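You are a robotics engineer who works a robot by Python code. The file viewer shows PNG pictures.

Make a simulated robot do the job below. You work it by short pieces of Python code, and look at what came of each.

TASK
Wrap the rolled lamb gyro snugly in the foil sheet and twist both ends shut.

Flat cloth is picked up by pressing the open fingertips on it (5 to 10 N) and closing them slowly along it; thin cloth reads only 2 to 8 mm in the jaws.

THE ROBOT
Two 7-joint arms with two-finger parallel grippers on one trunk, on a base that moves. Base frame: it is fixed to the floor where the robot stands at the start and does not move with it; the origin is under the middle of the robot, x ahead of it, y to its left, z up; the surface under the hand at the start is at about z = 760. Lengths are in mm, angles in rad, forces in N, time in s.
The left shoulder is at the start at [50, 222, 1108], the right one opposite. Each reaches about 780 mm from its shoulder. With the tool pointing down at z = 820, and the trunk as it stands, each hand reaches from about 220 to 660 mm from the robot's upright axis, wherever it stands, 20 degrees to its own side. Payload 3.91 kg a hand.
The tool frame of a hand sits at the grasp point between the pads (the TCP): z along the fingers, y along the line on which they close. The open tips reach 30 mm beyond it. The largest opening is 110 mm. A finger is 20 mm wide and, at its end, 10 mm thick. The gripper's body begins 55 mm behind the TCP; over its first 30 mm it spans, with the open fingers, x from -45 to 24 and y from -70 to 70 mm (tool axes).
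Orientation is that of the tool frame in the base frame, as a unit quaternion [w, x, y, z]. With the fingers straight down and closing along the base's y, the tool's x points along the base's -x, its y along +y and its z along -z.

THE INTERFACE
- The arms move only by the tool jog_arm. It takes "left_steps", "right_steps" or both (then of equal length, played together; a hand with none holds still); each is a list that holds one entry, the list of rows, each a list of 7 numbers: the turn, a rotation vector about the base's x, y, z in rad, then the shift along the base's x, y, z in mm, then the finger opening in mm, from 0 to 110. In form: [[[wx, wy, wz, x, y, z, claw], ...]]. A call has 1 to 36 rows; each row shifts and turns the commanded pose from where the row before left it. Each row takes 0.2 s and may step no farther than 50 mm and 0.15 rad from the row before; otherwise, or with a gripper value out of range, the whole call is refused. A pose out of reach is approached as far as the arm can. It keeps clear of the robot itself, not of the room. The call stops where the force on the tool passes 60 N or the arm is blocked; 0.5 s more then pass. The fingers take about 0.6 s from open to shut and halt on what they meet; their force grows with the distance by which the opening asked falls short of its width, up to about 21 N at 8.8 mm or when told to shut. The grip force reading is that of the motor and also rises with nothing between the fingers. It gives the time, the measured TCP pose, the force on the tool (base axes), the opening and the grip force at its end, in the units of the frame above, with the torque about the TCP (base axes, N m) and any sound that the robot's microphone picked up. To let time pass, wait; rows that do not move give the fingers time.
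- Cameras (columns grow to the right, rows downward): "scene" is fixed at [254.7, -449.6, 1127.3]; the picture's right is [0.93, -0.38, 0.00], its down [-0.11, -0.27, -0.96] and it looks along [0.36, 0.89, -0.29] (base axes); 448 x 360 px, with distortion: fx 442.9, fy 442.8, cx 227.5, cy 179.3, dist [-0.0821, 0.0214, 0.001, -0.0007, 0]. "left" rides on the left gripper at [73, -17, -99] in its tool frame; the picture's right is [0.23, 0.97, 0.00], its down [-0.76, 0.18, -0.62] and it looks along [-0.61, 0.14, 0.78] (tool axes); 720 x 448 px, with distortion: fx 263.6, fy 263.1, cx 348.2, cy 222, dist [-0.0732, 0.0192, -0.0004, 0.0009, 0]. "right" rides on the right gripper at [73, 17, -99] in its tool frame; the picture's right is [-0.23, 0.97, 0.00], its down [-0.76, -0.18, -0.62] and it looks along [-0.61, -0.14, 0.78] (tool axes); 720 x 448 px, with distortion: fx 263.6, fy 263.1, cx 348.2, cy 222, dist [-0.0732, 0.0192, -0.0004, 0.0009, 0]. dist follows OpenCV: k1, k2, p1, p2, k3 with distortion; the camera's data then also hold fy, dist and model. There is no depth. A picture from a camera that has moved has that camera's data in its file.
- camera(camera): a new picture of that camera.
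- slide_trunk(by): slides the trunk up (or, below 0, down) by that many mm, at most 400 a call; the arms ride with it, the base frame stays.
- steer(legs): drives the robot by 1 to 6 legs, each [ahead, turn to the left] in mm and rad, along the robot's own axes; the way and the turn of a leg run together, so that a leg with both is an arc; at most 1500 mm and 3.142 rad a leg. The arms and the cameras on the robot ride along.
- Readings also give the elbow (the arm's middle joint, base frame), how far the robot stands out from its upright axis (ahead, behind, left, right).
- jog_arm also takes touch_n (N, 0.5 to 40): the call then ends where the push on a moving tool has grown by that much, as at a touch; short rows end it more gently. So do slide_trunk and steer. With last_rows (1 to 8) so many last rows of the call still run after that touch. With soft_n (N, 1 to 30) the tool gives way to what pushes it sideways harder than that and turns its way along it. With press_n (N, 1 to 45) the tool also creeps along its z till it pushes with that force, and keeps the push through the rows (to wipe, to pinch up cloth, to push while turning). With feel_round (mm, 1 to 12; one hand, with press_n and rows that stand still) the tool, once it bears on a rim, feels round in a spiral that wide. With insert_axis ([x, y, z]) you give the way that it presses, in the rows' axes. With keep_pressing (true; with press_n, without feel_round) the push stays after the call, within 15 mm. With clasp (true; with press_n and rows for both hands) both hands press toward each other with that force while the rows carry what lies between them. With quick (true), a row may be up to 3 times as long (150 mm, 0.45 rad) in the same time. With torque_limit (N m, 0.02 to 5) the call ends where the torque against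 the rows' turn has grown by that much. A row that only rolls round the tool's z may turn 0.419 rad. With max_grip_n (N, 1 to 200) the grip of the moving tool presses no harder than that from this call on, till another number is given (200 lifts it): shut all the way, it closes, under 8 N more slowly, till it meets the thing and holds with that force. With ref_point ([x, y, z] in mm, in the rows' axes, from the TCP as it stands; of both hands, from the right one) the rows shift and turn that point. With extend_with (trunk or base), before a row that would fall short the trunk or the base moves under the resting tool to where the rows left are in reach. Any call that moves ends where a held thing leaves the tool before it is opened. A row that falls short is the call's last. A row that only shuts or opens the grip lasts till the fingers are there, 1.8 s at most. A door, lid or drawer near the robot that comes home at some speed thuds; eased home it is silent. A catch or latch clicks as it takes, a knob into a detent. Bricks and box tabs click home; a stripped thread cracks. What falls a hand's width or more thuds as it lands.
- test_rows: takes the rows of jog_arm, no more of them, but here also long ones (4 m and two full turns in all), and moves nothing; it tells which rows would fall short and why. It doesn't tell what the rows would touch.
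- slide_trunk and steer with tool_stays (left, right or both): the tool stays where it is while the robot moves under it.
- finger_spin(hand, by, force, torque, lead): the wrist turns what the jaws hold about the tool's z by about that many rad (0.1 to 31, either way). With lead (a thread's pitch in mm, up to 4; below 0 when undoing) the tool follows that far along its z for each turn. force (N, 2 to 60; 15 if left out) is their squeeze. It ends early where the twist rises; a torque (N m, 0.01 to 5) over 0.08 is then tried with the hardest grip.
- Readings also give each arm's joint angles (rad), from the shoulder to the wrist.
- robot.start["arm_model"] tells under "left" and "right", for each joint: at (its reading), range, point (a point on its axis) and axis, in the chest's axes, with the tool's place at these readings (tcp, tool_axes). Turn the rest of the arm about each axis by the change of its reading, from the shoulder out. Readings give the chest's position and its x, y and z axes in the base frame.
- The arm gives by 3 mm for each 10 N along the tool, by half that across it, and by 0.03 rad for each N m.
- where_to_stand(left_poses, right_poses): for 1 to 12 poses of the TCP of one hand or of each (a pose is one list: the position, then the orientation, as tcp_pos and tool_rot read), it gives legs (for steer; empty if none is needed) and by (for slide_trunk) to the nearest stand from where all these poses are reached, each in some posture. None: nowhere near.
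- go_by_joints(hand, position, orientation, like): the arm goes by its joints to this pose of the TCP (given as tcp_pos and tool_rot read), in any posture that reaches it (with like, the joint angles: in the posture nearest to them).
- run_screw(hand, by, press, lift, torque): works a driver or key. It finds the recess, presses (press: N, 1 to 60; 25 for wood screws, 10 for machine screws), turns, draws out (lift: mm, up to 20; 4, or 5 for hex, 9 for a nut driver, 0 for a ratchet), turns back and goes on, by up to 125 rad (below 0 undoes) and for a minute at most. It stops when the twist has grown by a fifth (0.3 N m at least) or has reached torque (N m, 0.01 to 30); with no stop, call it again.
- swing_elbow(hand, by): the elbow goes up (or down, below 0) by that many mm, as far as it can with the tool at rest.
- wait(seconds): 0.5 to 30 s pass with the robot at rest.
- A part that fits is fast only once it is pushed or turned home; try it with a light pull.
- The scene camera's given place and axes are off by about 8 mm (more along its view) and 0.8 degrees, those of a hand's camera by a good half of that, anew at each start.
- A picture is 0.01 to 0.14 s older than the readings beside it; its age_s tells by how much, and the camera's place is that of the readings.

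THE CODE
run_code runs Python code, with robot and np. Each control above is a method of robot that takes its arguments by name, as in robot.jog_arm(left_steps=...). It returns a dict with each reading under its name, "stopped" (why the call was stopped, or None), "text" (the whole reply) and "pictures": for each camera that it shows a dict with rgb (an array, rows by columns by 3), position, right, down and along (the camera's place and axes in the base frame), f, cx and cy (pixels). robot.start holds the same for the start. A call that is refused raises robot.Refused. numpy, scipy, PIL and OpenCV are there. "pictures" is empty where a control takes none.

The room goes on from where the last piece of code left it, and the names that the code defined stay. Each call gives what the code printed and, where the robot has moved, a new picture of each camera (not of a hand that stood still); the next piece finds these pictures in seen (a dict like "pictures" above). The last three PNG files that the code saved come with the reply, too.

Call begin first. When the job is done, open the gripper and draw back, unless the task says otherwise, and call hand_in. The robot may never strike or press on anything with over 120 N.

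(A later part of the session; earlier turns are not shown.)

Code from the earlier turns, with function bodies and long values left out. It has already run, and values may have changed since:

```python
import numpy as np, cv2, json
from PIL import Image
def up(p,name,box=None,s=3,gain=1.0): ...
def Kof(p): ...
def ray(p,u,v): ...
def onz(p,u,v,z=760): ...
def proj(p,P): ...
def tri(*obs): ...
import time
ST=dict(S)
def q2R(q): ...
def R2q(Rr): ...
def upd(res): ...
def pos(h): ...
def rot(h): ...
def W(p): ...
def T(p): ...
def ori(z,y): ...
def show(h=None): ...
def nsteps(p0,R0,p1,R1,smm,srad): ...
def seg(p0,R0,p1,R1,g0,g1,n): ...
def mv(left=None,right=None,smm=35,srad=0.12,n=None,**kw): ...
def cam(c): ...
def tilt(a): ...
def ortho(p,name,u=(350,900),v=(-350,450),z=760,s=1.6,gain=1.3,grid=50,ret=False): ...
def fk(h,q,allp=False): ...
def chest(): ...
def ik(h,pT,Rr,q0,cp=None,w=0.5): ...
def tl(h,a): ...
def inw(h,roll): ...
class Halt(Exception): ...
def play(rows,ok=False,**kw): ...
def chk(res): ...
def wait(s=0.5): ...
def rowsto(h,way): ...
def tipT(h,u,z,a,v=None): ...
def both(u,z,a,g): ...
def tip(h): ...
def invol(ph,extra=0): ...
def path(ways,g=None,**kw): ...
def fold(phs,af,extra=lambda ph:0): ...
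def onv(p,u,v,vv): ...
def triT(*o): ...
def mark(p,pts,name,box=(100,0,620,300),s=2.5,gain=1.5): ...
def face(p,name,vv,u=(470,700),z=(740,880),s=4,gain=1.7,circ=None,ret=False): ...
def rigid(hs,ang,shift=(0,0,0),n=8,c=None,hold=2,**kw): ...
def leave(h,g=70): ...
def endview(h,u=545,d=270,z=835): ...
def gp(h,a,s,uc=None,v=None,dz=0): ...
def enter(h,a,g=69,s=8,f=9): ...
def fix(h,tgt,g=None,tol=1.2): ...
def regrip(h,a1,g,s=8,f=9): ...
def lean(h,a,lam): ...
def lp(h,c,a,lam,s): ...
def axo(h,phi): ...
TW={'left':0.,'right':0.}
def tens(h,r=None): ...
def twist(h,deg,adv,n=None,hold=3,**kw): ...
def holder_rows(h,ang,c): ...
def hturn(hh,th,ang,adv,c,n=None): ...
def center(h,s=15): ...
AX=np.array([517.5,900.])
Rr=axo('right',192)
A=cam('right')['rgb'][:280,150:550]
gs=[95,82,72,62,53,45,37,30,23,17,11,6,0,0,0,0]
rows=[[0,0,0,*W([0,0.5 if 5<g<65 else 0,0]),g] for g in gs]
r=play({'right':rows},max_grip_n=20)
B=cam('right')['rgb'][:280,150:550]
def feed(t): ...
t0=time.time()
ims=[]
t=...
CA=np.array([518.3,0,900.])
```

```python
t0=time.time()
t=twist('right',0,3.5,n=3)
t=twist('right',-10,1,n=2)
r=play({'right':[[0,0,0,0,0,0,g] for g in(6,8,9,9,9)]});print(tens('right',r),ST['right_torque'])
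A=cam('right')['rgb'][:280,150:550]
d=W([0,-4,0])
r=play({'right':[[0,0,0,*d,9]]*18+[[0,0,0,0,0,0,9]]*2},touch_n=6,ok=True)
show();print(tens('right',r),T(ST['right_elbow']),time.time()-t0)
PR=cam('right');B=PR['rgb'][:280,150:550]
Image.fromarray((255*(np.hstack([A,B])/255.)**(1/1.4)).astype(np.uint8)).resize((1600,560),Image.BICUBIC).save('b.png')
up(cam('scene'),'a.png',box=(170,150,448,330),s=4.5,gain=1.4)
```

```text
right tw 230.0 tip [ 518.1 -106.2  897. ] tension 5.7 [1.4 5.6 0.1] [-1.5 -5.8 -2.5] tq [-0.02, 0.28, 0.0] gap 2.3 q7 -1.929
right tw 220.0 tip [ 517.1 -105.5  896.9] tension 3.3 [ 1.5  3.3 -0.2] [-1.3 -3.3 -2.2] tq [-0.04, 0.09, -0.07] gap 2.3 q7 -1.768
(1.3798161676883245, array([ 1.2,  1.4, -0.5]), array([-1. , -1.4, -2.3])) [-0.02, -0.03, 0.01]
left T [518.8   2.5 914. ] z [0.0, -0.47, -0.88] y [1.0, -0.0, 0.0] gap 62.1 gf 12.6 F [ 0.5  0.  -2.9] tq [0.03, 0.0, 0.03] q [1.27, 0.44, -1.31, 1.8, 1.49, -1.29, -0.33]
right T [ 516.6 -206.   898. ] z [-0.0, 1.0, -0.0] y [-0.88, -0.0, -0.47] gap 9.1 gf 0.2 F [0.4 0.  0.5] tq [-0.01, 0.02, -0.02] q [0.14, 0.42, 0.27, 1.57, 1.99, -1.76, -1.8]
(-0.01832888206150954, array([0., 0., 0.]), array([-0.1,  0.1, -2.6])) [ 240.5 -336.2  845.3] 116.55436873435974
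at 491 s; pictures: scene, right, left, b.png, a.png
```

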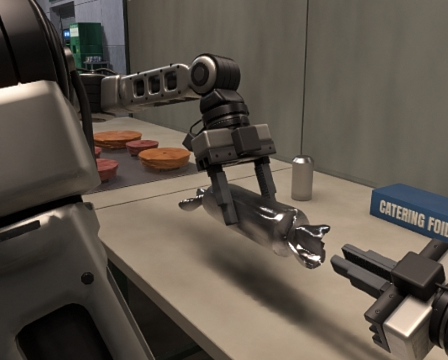

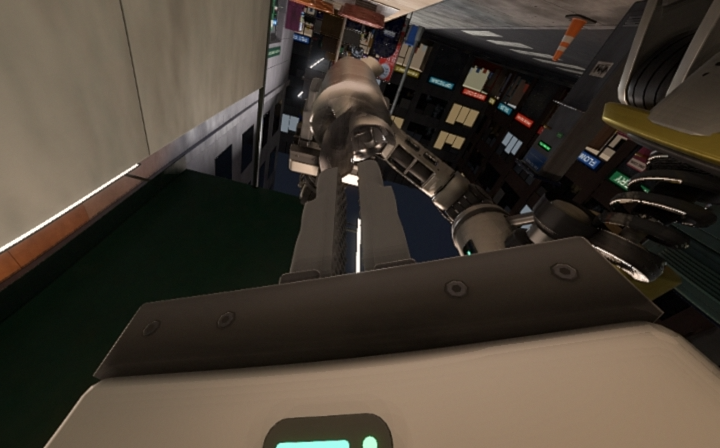

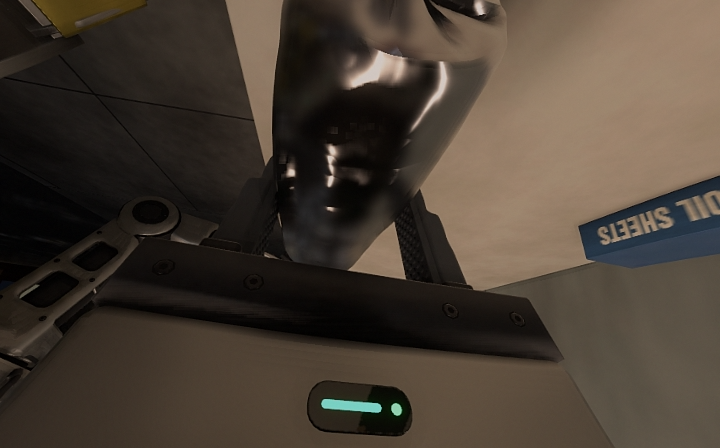

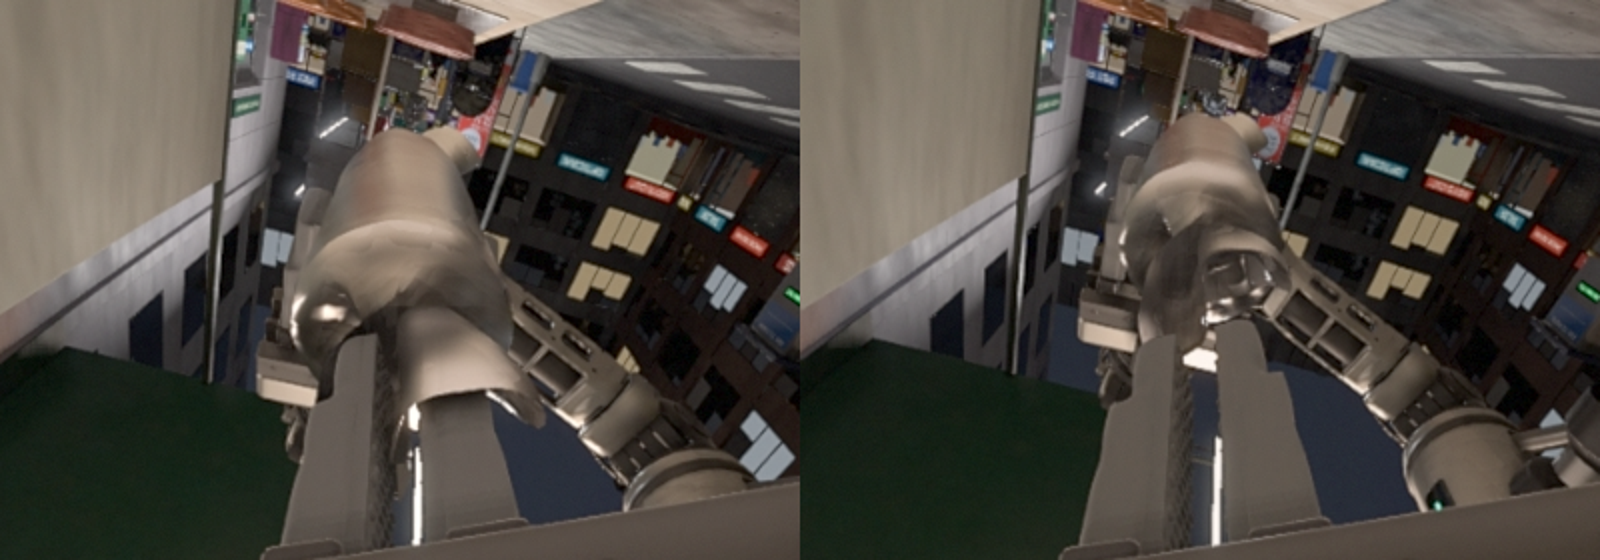

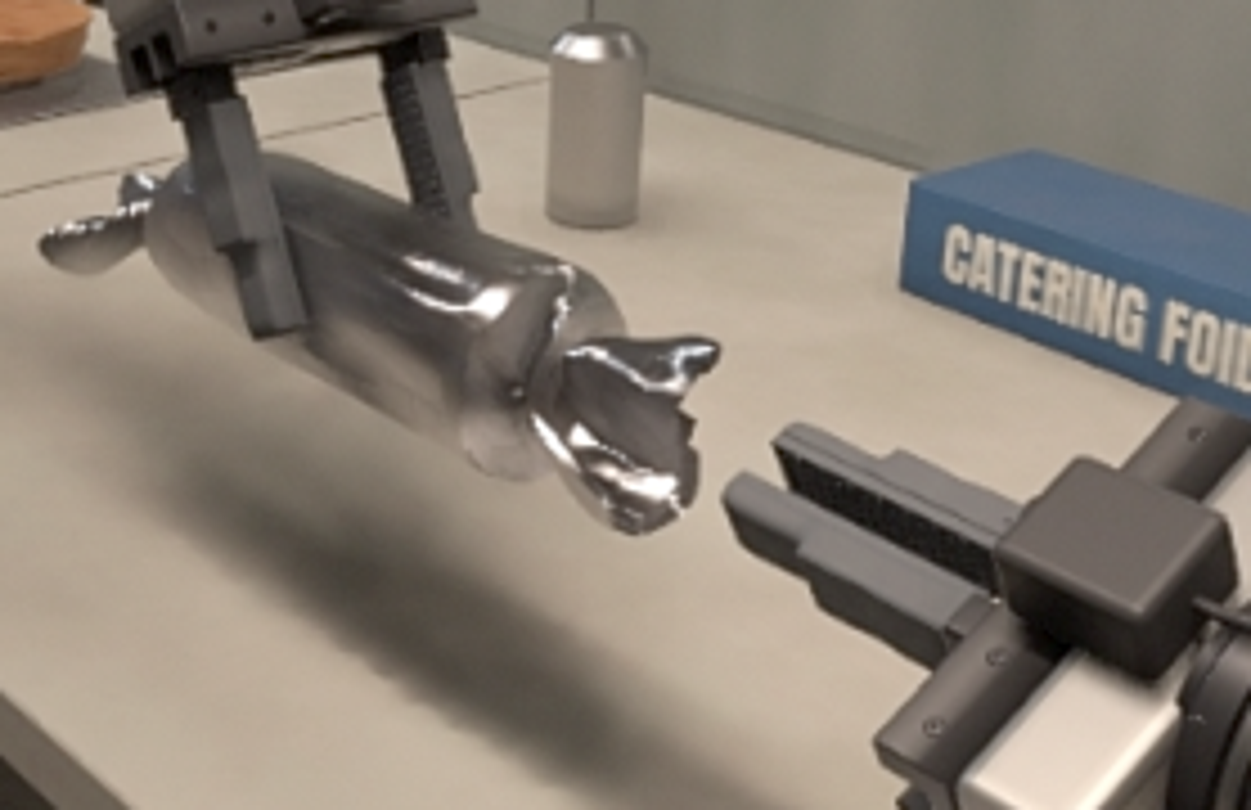

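```python
t0=time.time()
play({'right':[[0,0,0,*W([0,-6,0]),90]]*4})
ims=[];PV=[]
for k in range(3):
    play({'right':[[*W([0,np.radians(90)/5,0]),0,0,0,90]]*5+[[0,0,0,0,0,0,90]]*2})
    PR=cam('right');PV.append(PR);show('right')
    ims.append(np.hstack([face(PR,'',vv,u=(465,575),circ=(518,900,31),s=4,z=(848,953),ret=True) for vv in(-150,-78,-5)]))
Image.fromarray(np.vstack(ims)).save('b.png')
print(T(ST['right_elbow']),time.time()-t0)
up(cam('scene'),'a.png',box=(170,150,448,330),s=4.5,gain=1.4)
```

```text
right T [ 518.3 -232.8  899.6] z [0.0, 1.0, 0.0] y [-0.47, -0.0, 0.88] gap 90.0 gf 0.0 F [0.3 0.5 0.5] tq [0.02, 0.03, -0.01] q [0.1, 0.74, 0.02, 1.51, 2.31, -1.57, -0.42]
right T [ 516.9 -232.   897.1] z [0.0, 1.0, -0.0] y [0.88, 0.0, 0.47] gap 90.0 gf 0.0 F [-0.2  0.4  0.2] tq [-0.03, 0.0, 0.05] q [0.13, 0.96, -0.24, 1.52, 2.55, -1.42, 0.98]
right T [ 519.7 -231.3  898. ] z [-0.0, 1.0, -0.01] y [0.47, -0.01, -0.88] gap 90.0 gf 0.1 F [-0.3 -0.7  0.5] tq [-0.01, 0.01, 0.0] q [0.15, 0.98, -0.29, 1.51, 2.58, -1.4, 2.53]
[ 235.9 -451.7  945.1] 88.9335789680481
at 497 s; pictures: scene, right, b.png, a.png
```

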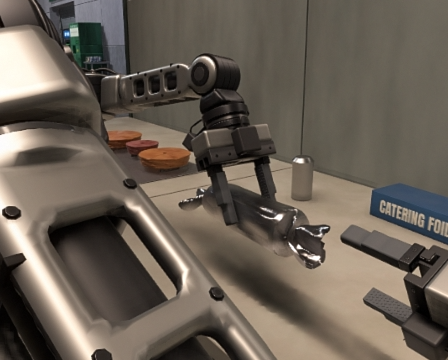

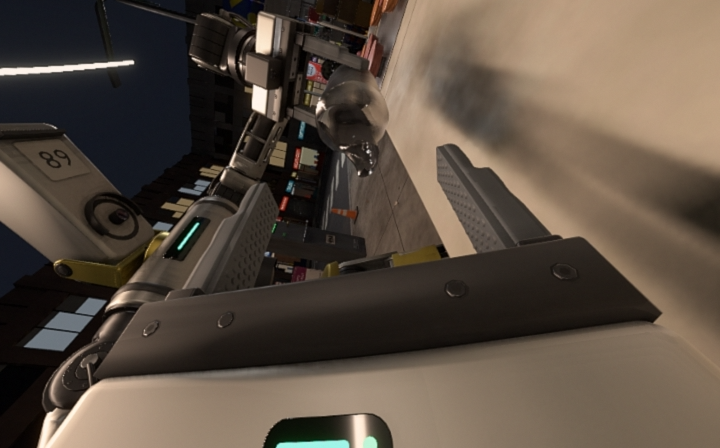

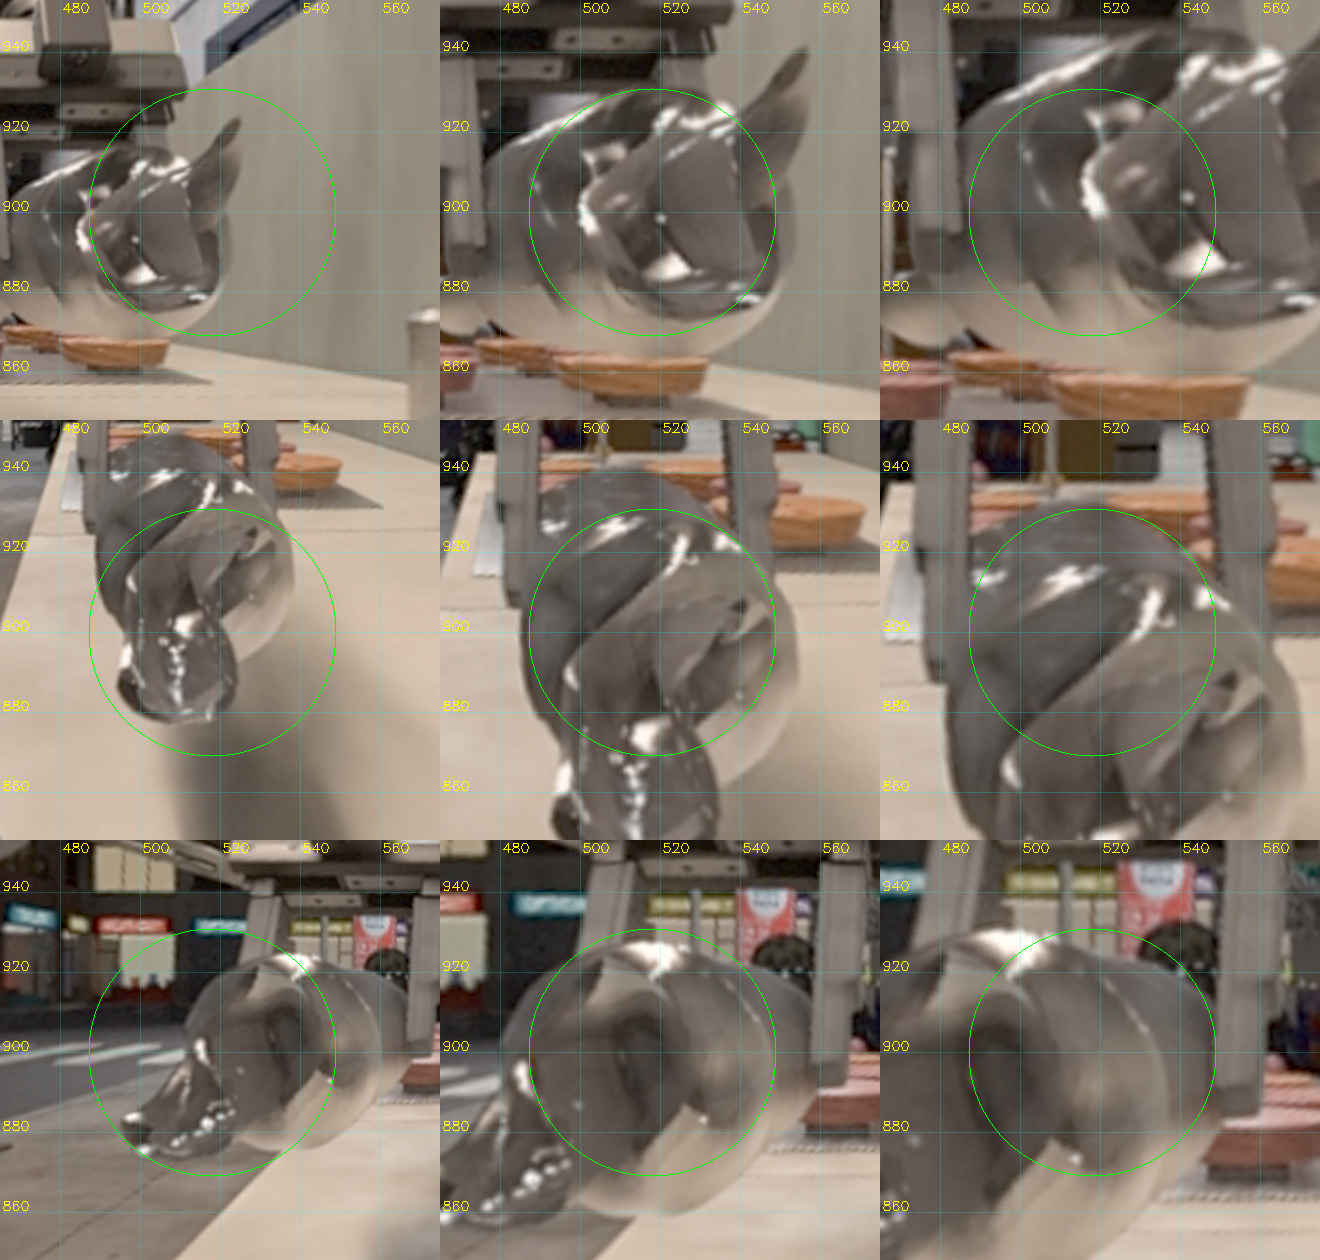

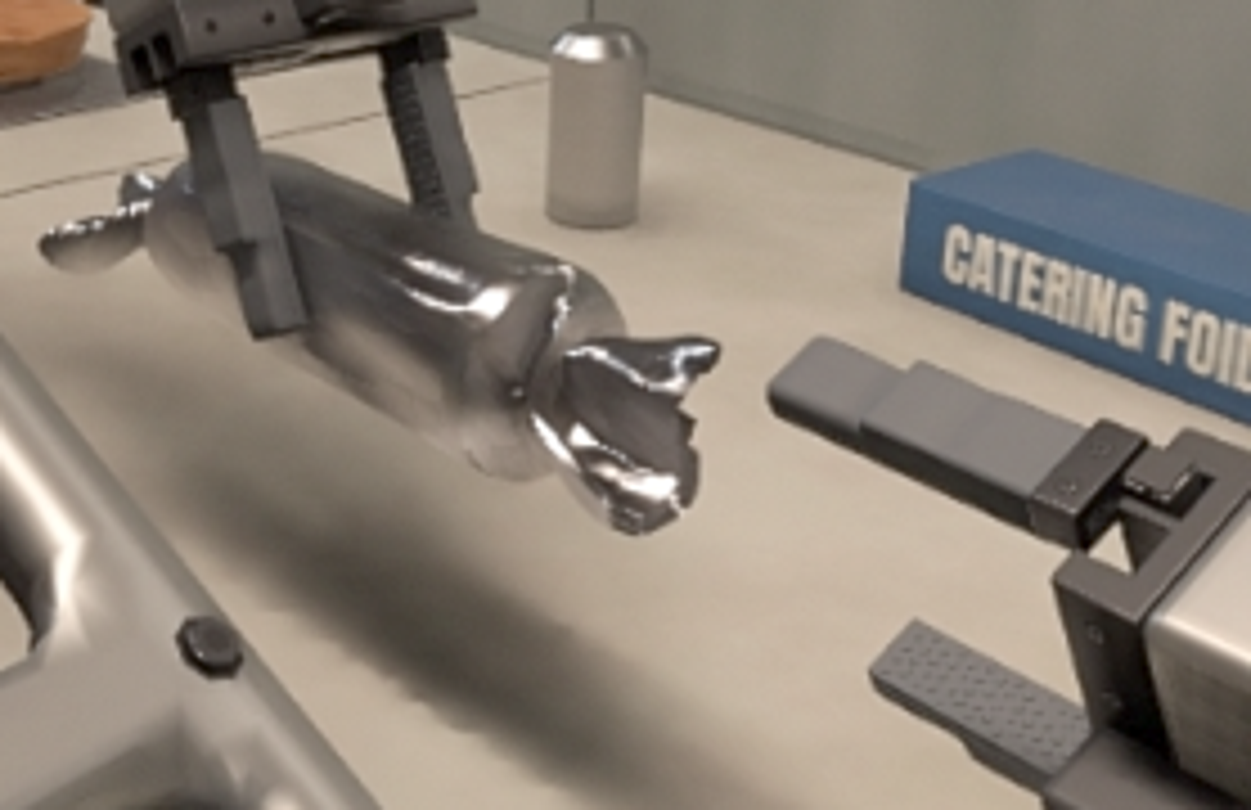

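```python
t0=time.time()
p0=T(pos('left'));R0=rot('left')
mv(left=(p0+[0,0,-92],R0,0),smm=14)
mv(left=(T(pos('left'))+[0,0,-20],R0,0),smm=2,touch_n=2,ok=True)
r=wait();print(tip('left'),r['left_mean force'])
p=T(pos('left'));tp=tip('left')
dz=773.0-tp[2];print(dz)
path({'left':[(p+[0,0,-0.5],R0,0),(p+[0,0,-0.5],R0,68),(p+[0,0,-0.5],R0,68),(p+[0,0,-0.5],R0,68),(p+[0,-2,dz/3],R0,68),(p+[0,-4,dz*2/3],R0,68),(p+[0,-6,dz],R0,68),(p+[0,-6,dz],R0,68),(p+[0,-6,dz],R0,68)]},touch_n=7)
play({'left':[[0,0,0,0,0,0,0]]*5},max_grip_n=15)
show('left');print(tip('left'),time.time()-t0)
up(cam('scene'),'a.png',box=(170,190,420,360),s=4.5,gain=1.4)
```

```text
stopped: stopped in row 8 (left hand): the force on the tool changed by as much as was asked; the commanded pose now lies on the row's line, as far along as the tool got
[519.6 -11.1 784.7] [0.22, -0.04, -2.19]
-11.703359651772416
left T [520.4  -2.2 799.3] z [0.0, -0.47, -0.88] y [1.0, 0.0, 0.0] gap 61.5 gf 11.5 F [ 0.2 -0.7  0.2] tq [-0.05, -0.03, -0.03] q [1.07, 0.4, -1.42, 1.67, 1.31, -1.12, -0.44]
[520.5 -16.3 772.8] 95.8149528503418
at 505 s; pictures: scene, left, a.png
```

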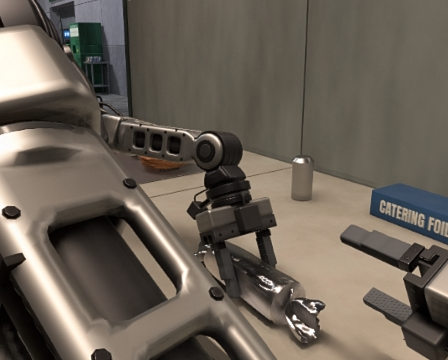

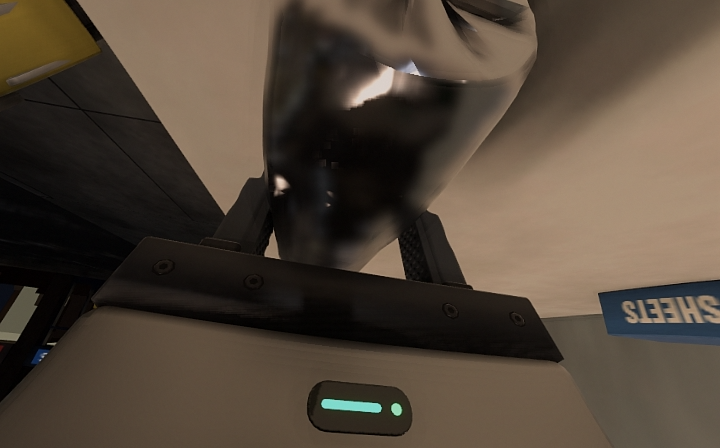

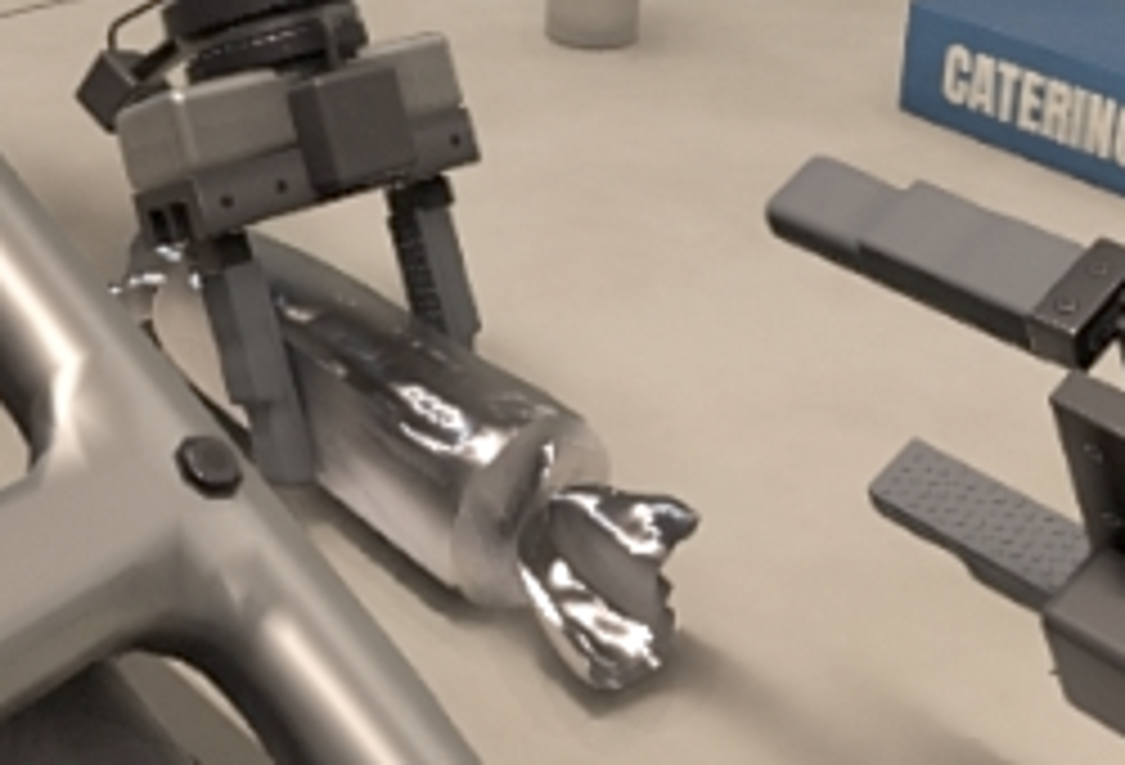

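```python
t0=time.time()
play({'right':[[0,0,0,0,0,0,90]]*1})
p=T(pos('left'))
mv(left=(p+[0,0,10],R0,0),smm=4)
mv(left=(p+[-1,0,108.5],R0,0),smm=14);r=wait();print(r['left_mean force']);show()
PA=cam('right')
play({'right':[[*W([0,-np.radians(62)/4,0]),0,0,0,90]]*4+[[0,0,0,0,0,0,90]]*2})
PB=cam('right');show('right')
Image.fromarray(np.vstack([np.hstack([face(P,'',vv,u=(465,575),circ=(519,900,31),s=4,z=(848,953),ret=True) for vv in(-150,-120,-78)]) for P in(PA,PB)])).save('b.png')
up(cam('scene'),'a.png',box=(170,150,448,330),s=4.5,gain=1.4);print(time.time()-t0)
```

```text
[0.22, 0.16, -2.82]
left T [520.9  -3.7 907.1] z [-0.01, -0.47, -0.88] y [1.0, -0.01, -0.0] gap 61.5 gf 11.8 F [ 0.1  0.4 -4. ] tq [0.0, 0.01, -0.02] q [1.24, 0.41, -1.29, 1.78, 1.46, -1.31, -0.35]
right T [ 519.6 -231.2  898. ] z [-0.0, 1.0, -0.01] y [0.47, -0.01, -0.88] gap 90.0 gf 0.1 F [-0.4 -0.1 -0.4] tq [0.01, 0.01, 0.06] q [0.15, 0.98, -0.29, 1.51, 2.58, -1.4, 2.53]
right T [ 519.5 -231.4  897.9] z [0.01, 1.0, -0.0] y [1.0, -0.01, 0.01] gap 90.0 gf 0.0 F [-0.1  0.  -0.3] tq [-0.01, 0.01, -0.01] q [0.1, 0.81, -0.05, 1.51, 2.38, -1.51, 1.58]
70.93863439559937
at 511 s; pictures: scene, right, left, b.png, a.png
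```

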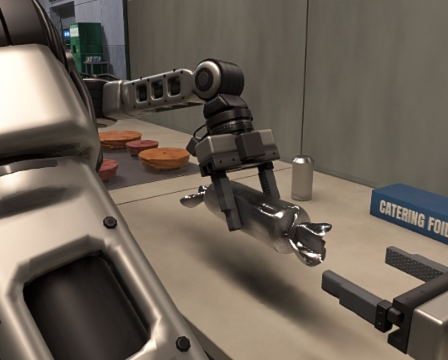

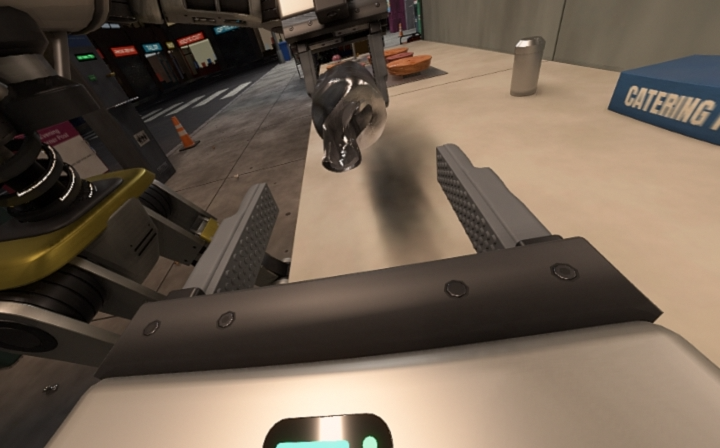

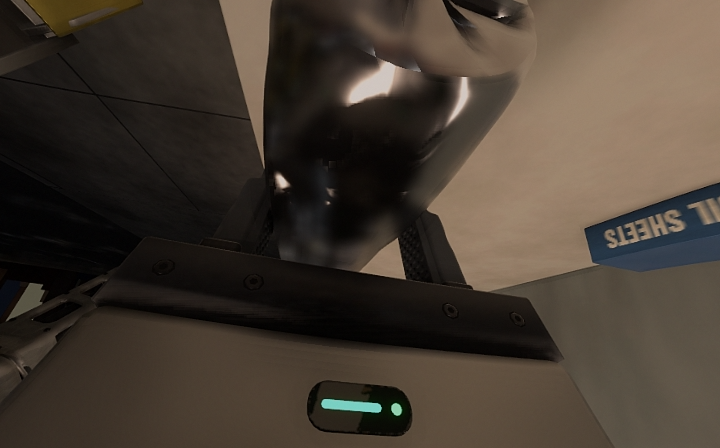

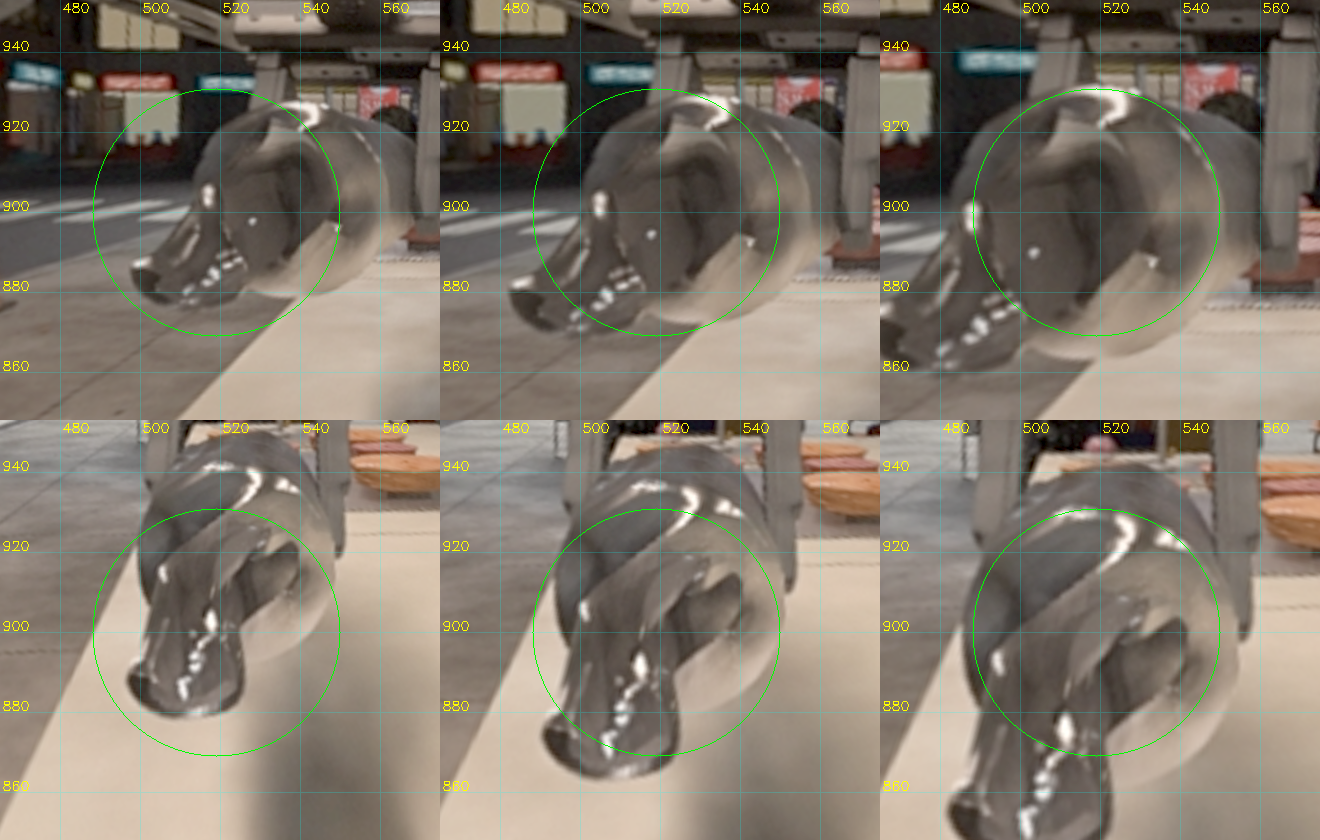

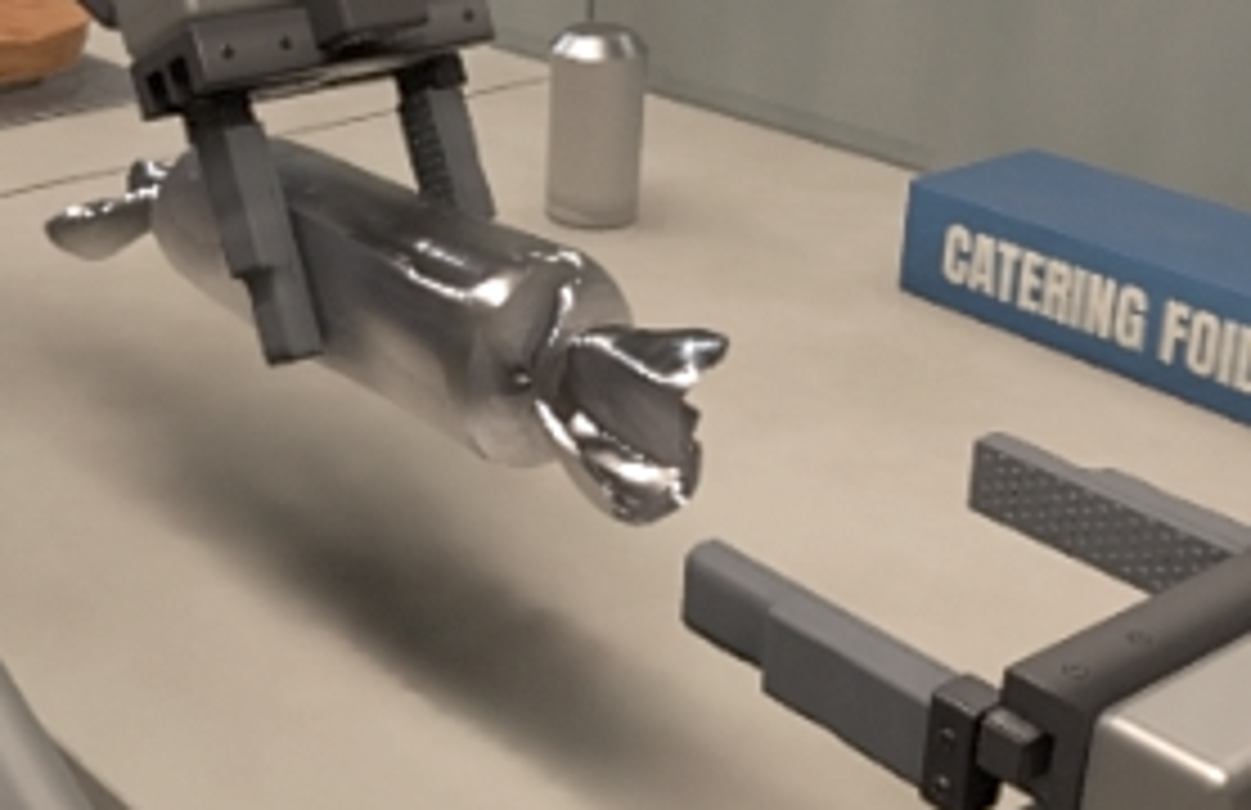

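```python
show()
print(TW)
```

```text
left T [520.9  -3.6 907.1] z [-0.01, -0.47, -0.88] y [1.0, -0.01, -0.0] gap 61.5 gf 11.8 F [ 0.1 -0.7 -2.7] tq [0.03, 0.01, -0.01] q [1.24, 0.41, -1.29, 1.78, 1.46, -1.31, -0.35]
right T [ 519.5 -231.4  897.9] z [0.01, 1.0, -0.0] y [1.0, -0.01, 0.01] gap 90.0 gf 0.0 F [-0.1  0.  -0.3] tq [-0.01, 0.01, -0.01] q [0.1, 0.81, -0.05, 1.51, 2.38, -1.51, 1.58]
{'left': 573.0, 'right': 220.0}
at 511 s; pictures: none, as the robot has not moved
```

```python
mv(right=([518.5,-200,898.5],None,80));wait(0.5)
p=cam('right');up(p,'a.png',(150,60,600,448),2.2,1.4)
s_=cam('scene');up(s_,'b.png',None,2.5,1.2)
show()
```

```text
left T [520.9  -3.7 907.1] z [-0.01, -0.47, -0.88] y [1.0, -0.01, -0.0] gap 61.5 gf 11.5 F [-1.1  0.7 -2.6] tq [0.04, -0.02, 0.0] q [1.24, 0.41, -1.29, 1.78, 1.46, -1.31, -0.35]
right T [ 519.7 -201.3  899.8] z [0.01, 1.0, -0.0] y [1.0, -0.01, 0.0] gap 79.7 gf 0.0 F [ 0.8 -0.6  0.2] tq [-0.02, -0.03, -0.01] q [0.11, 0.78, -0.09, 1.58, 2.34, -1.43, 1.62]
at 512 s; pictures: scene, right, a.png, b.png
```

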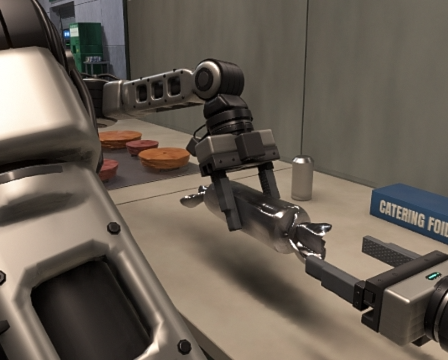

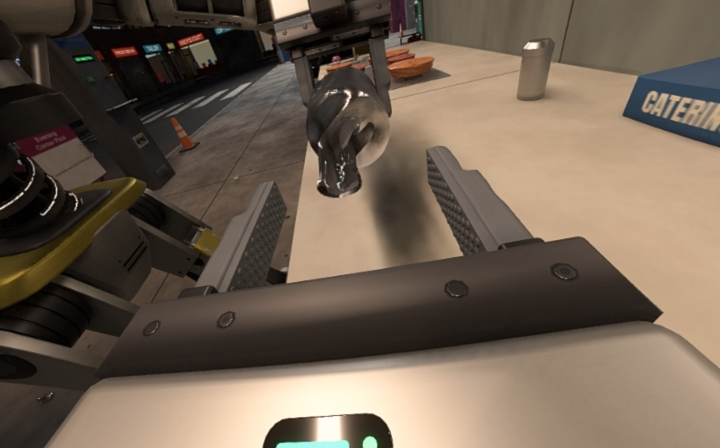

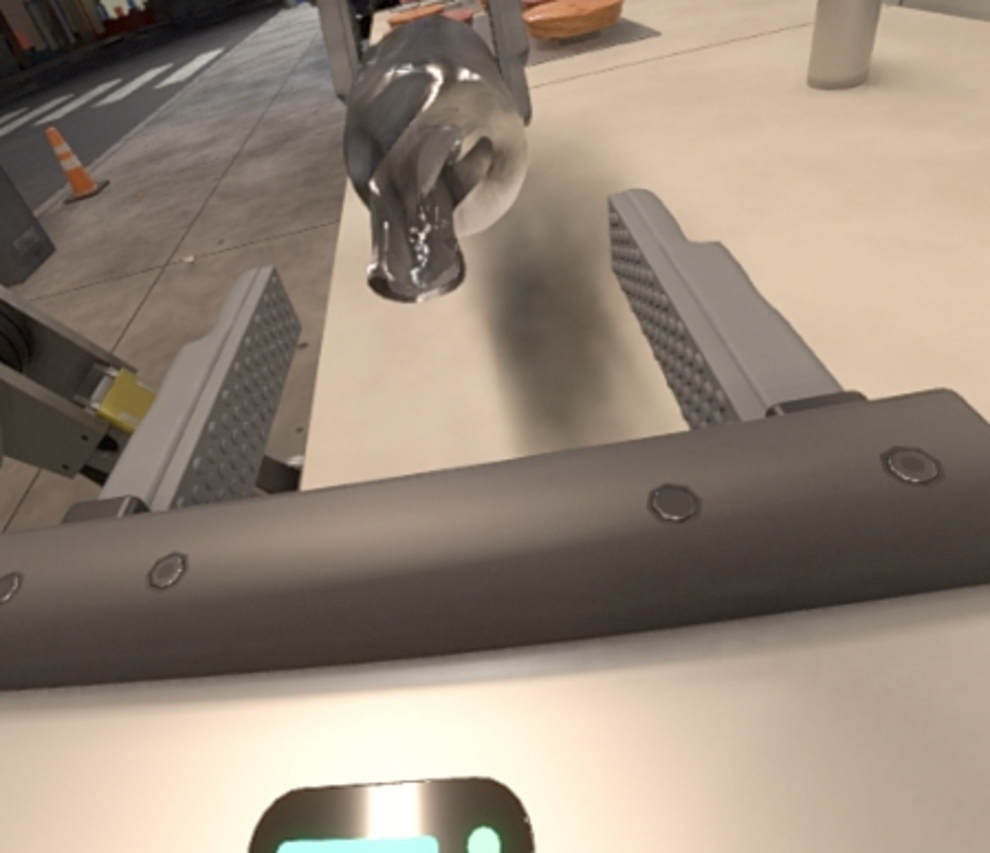

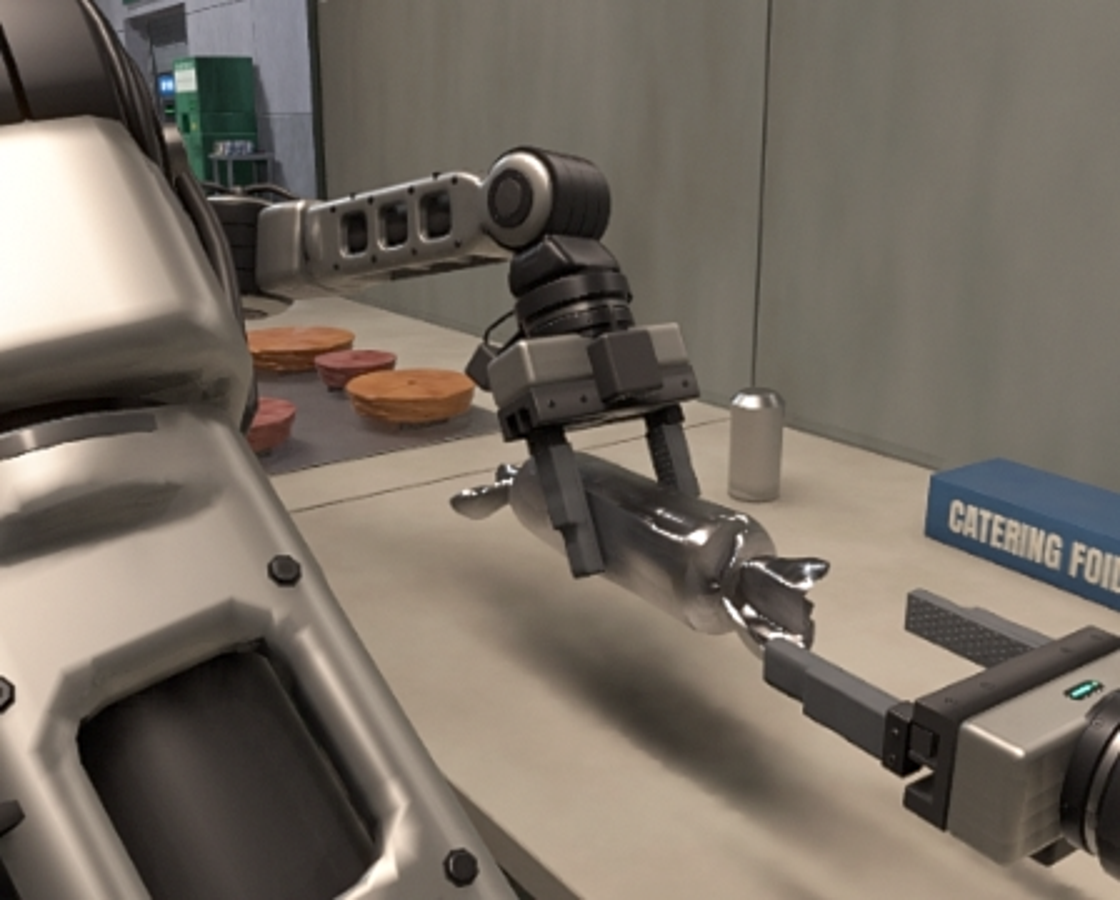

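```python
mv(right=([517.5,-151,898],None,70),smm=20);wait(0.5)
p=cam('right');up(p,'a.png',(150,60,600,448),2.0,1.4)
show()
r=play({'right':[[0,0,0,0,0,0,g] for g in (55,45,35,28,22,16,10,5,0,0,0,0,0)]},max_grip_n=20)
show()
s_=cam('scene');up(s_,'b.png',(160,140,448,330),4,1.2)
```

```text
left T [520.9  -3.7 907.1] z [-0.01, -0.47, -0.88] y [1.0, -0.01, -0.0] gap 61.5 gf 11.8 F [ 1.5 -0.1 -3.1] tq [0.02, -0.03, -0.01] q [1.24, 0.41, -1.29, 1.78, 1.46, -1.31, -0.35]
right T [ 518.4 -150.6  895.9] z [0.01, 1.0, -0.0] y [1.0, -0.01, 0.0] gap 70.0 gf 0.0 F [-0.4  0.8 -0.3] tq [-0.01, 0.0, -0.04] q [0.12, 0.71, -0.17, 1.68, 2.26, -1.31, 1.66]
left T [521.1  -3.8 907.2] z [-0.01, -0.47, -0.88] y [1.0, -0.01, -0.0] gap 61.5 gf 11.9 F [ 0.7 -0.8 -2.5] tq [0.0, 0.0, 0.03] q [1.24, 0.41, -1.29, 1.78, 1.46, -1.31, -0.35]
right T [ 517.6 -150.3  896.8] z [0.01, 1.0, -0.0] y [1.0, -0.01, 0.0] gap 2.4 gf 21.3 F [-0.7  0.4  0.3] tq [-0.01, 0.02, -0.01] q [0.12, 0.71, -0.17, 1.68, 2.26, -1.31, 1.66]
at 517 s; pictures: scene, right, a.png, b.png
```

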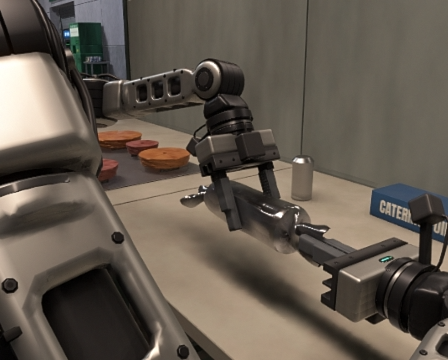

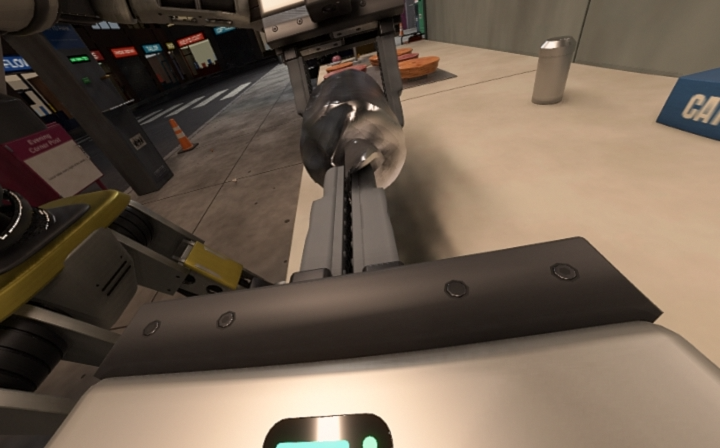

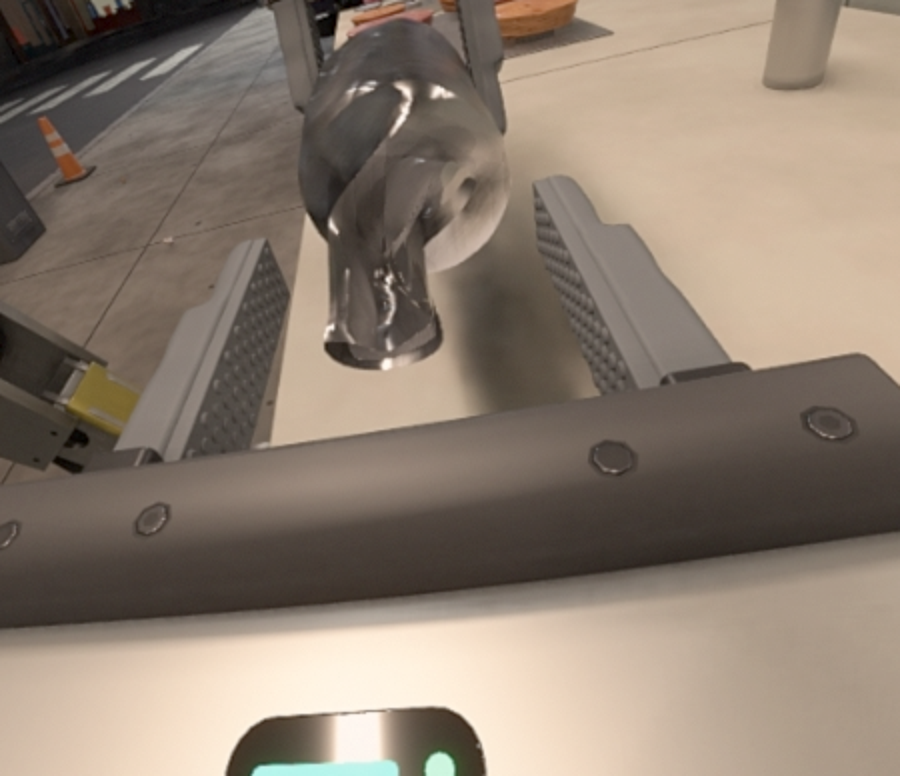

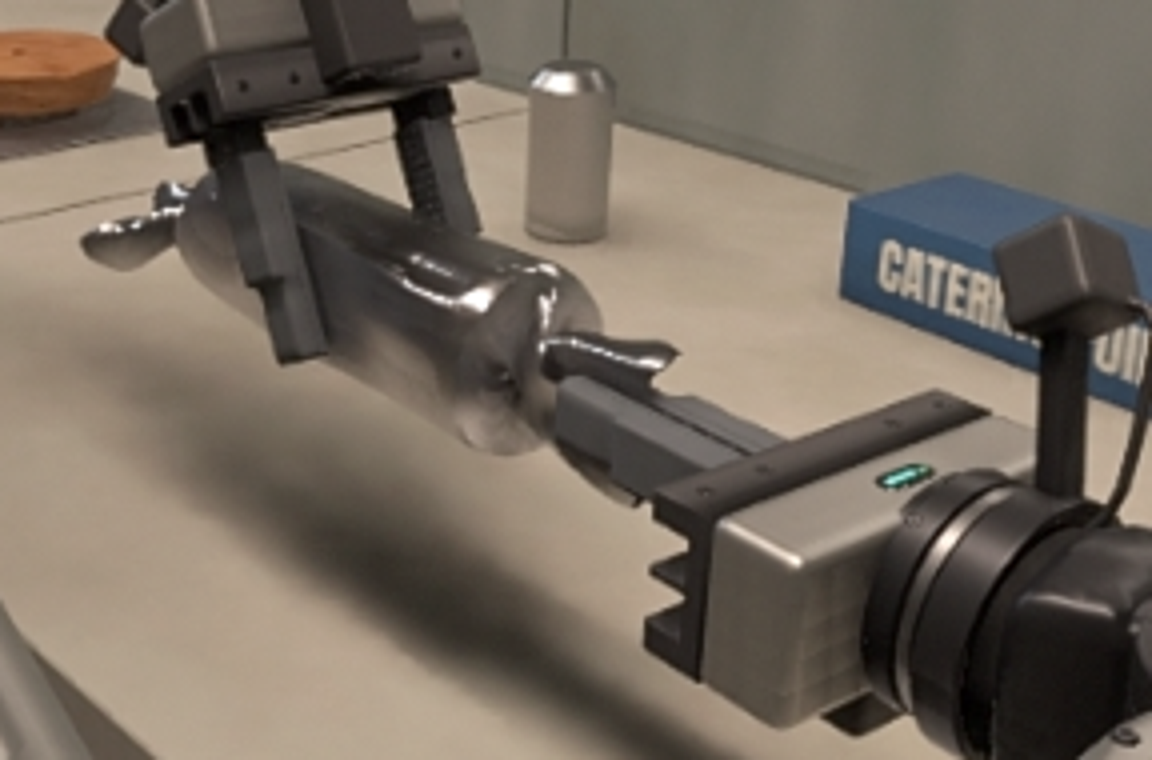

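```python
TW['right']=185
def feed2(t): return float(np.clip(1.0+(t-3)*0.8,0,4))
t=0
for i in range(4):
    t=twist('right',30,feed2(t))
    if abs(T(ST['right_torque'])[1])>0.2 or t>7: break
p=cam('right');up(p,'a.png',(150,20,600,400),2.0,1.4)
s_=cam('scene');up(s_,'b.png',(160,140,448,330),4,1.2)
```

```text
right tw 215 tip [ 516.5 -121.2  896.5] tension 0.2 [-0.1  0.1  0.3] [ 0.1 -0.3 -3.6] tq [0.02, 0.04, -0.03] gap 2.0 q7 1.192
right tw 245 tip [ 516.4 -119.7  897.5] tension 0.6 [0.2 0.7 0.3] [-0.2 -0.5 -2.7] tq [-0.01, 0.05, -0.03] gap 2.0 q7 0.717
right tw 275 tip [ 515.5 -121.5  897.3] tension 0.5 [ 1.1  0.6 -0. ] [-0.9 -0.5 -2.5] tq [-0.04, 0.05, -0.03] gap 2.0 q7 0.225
right tw 305 tip [ 515.8 -121.8  897.7] tension 1.1 [ 0.7  1.2 -0.1] [-0.8 -1.  -2.9] tq [-0.02, -0.02, 0.0] gap 2.0 q7 -0.272
at 522 s; pictures: scene, right, a.png, b.png
```

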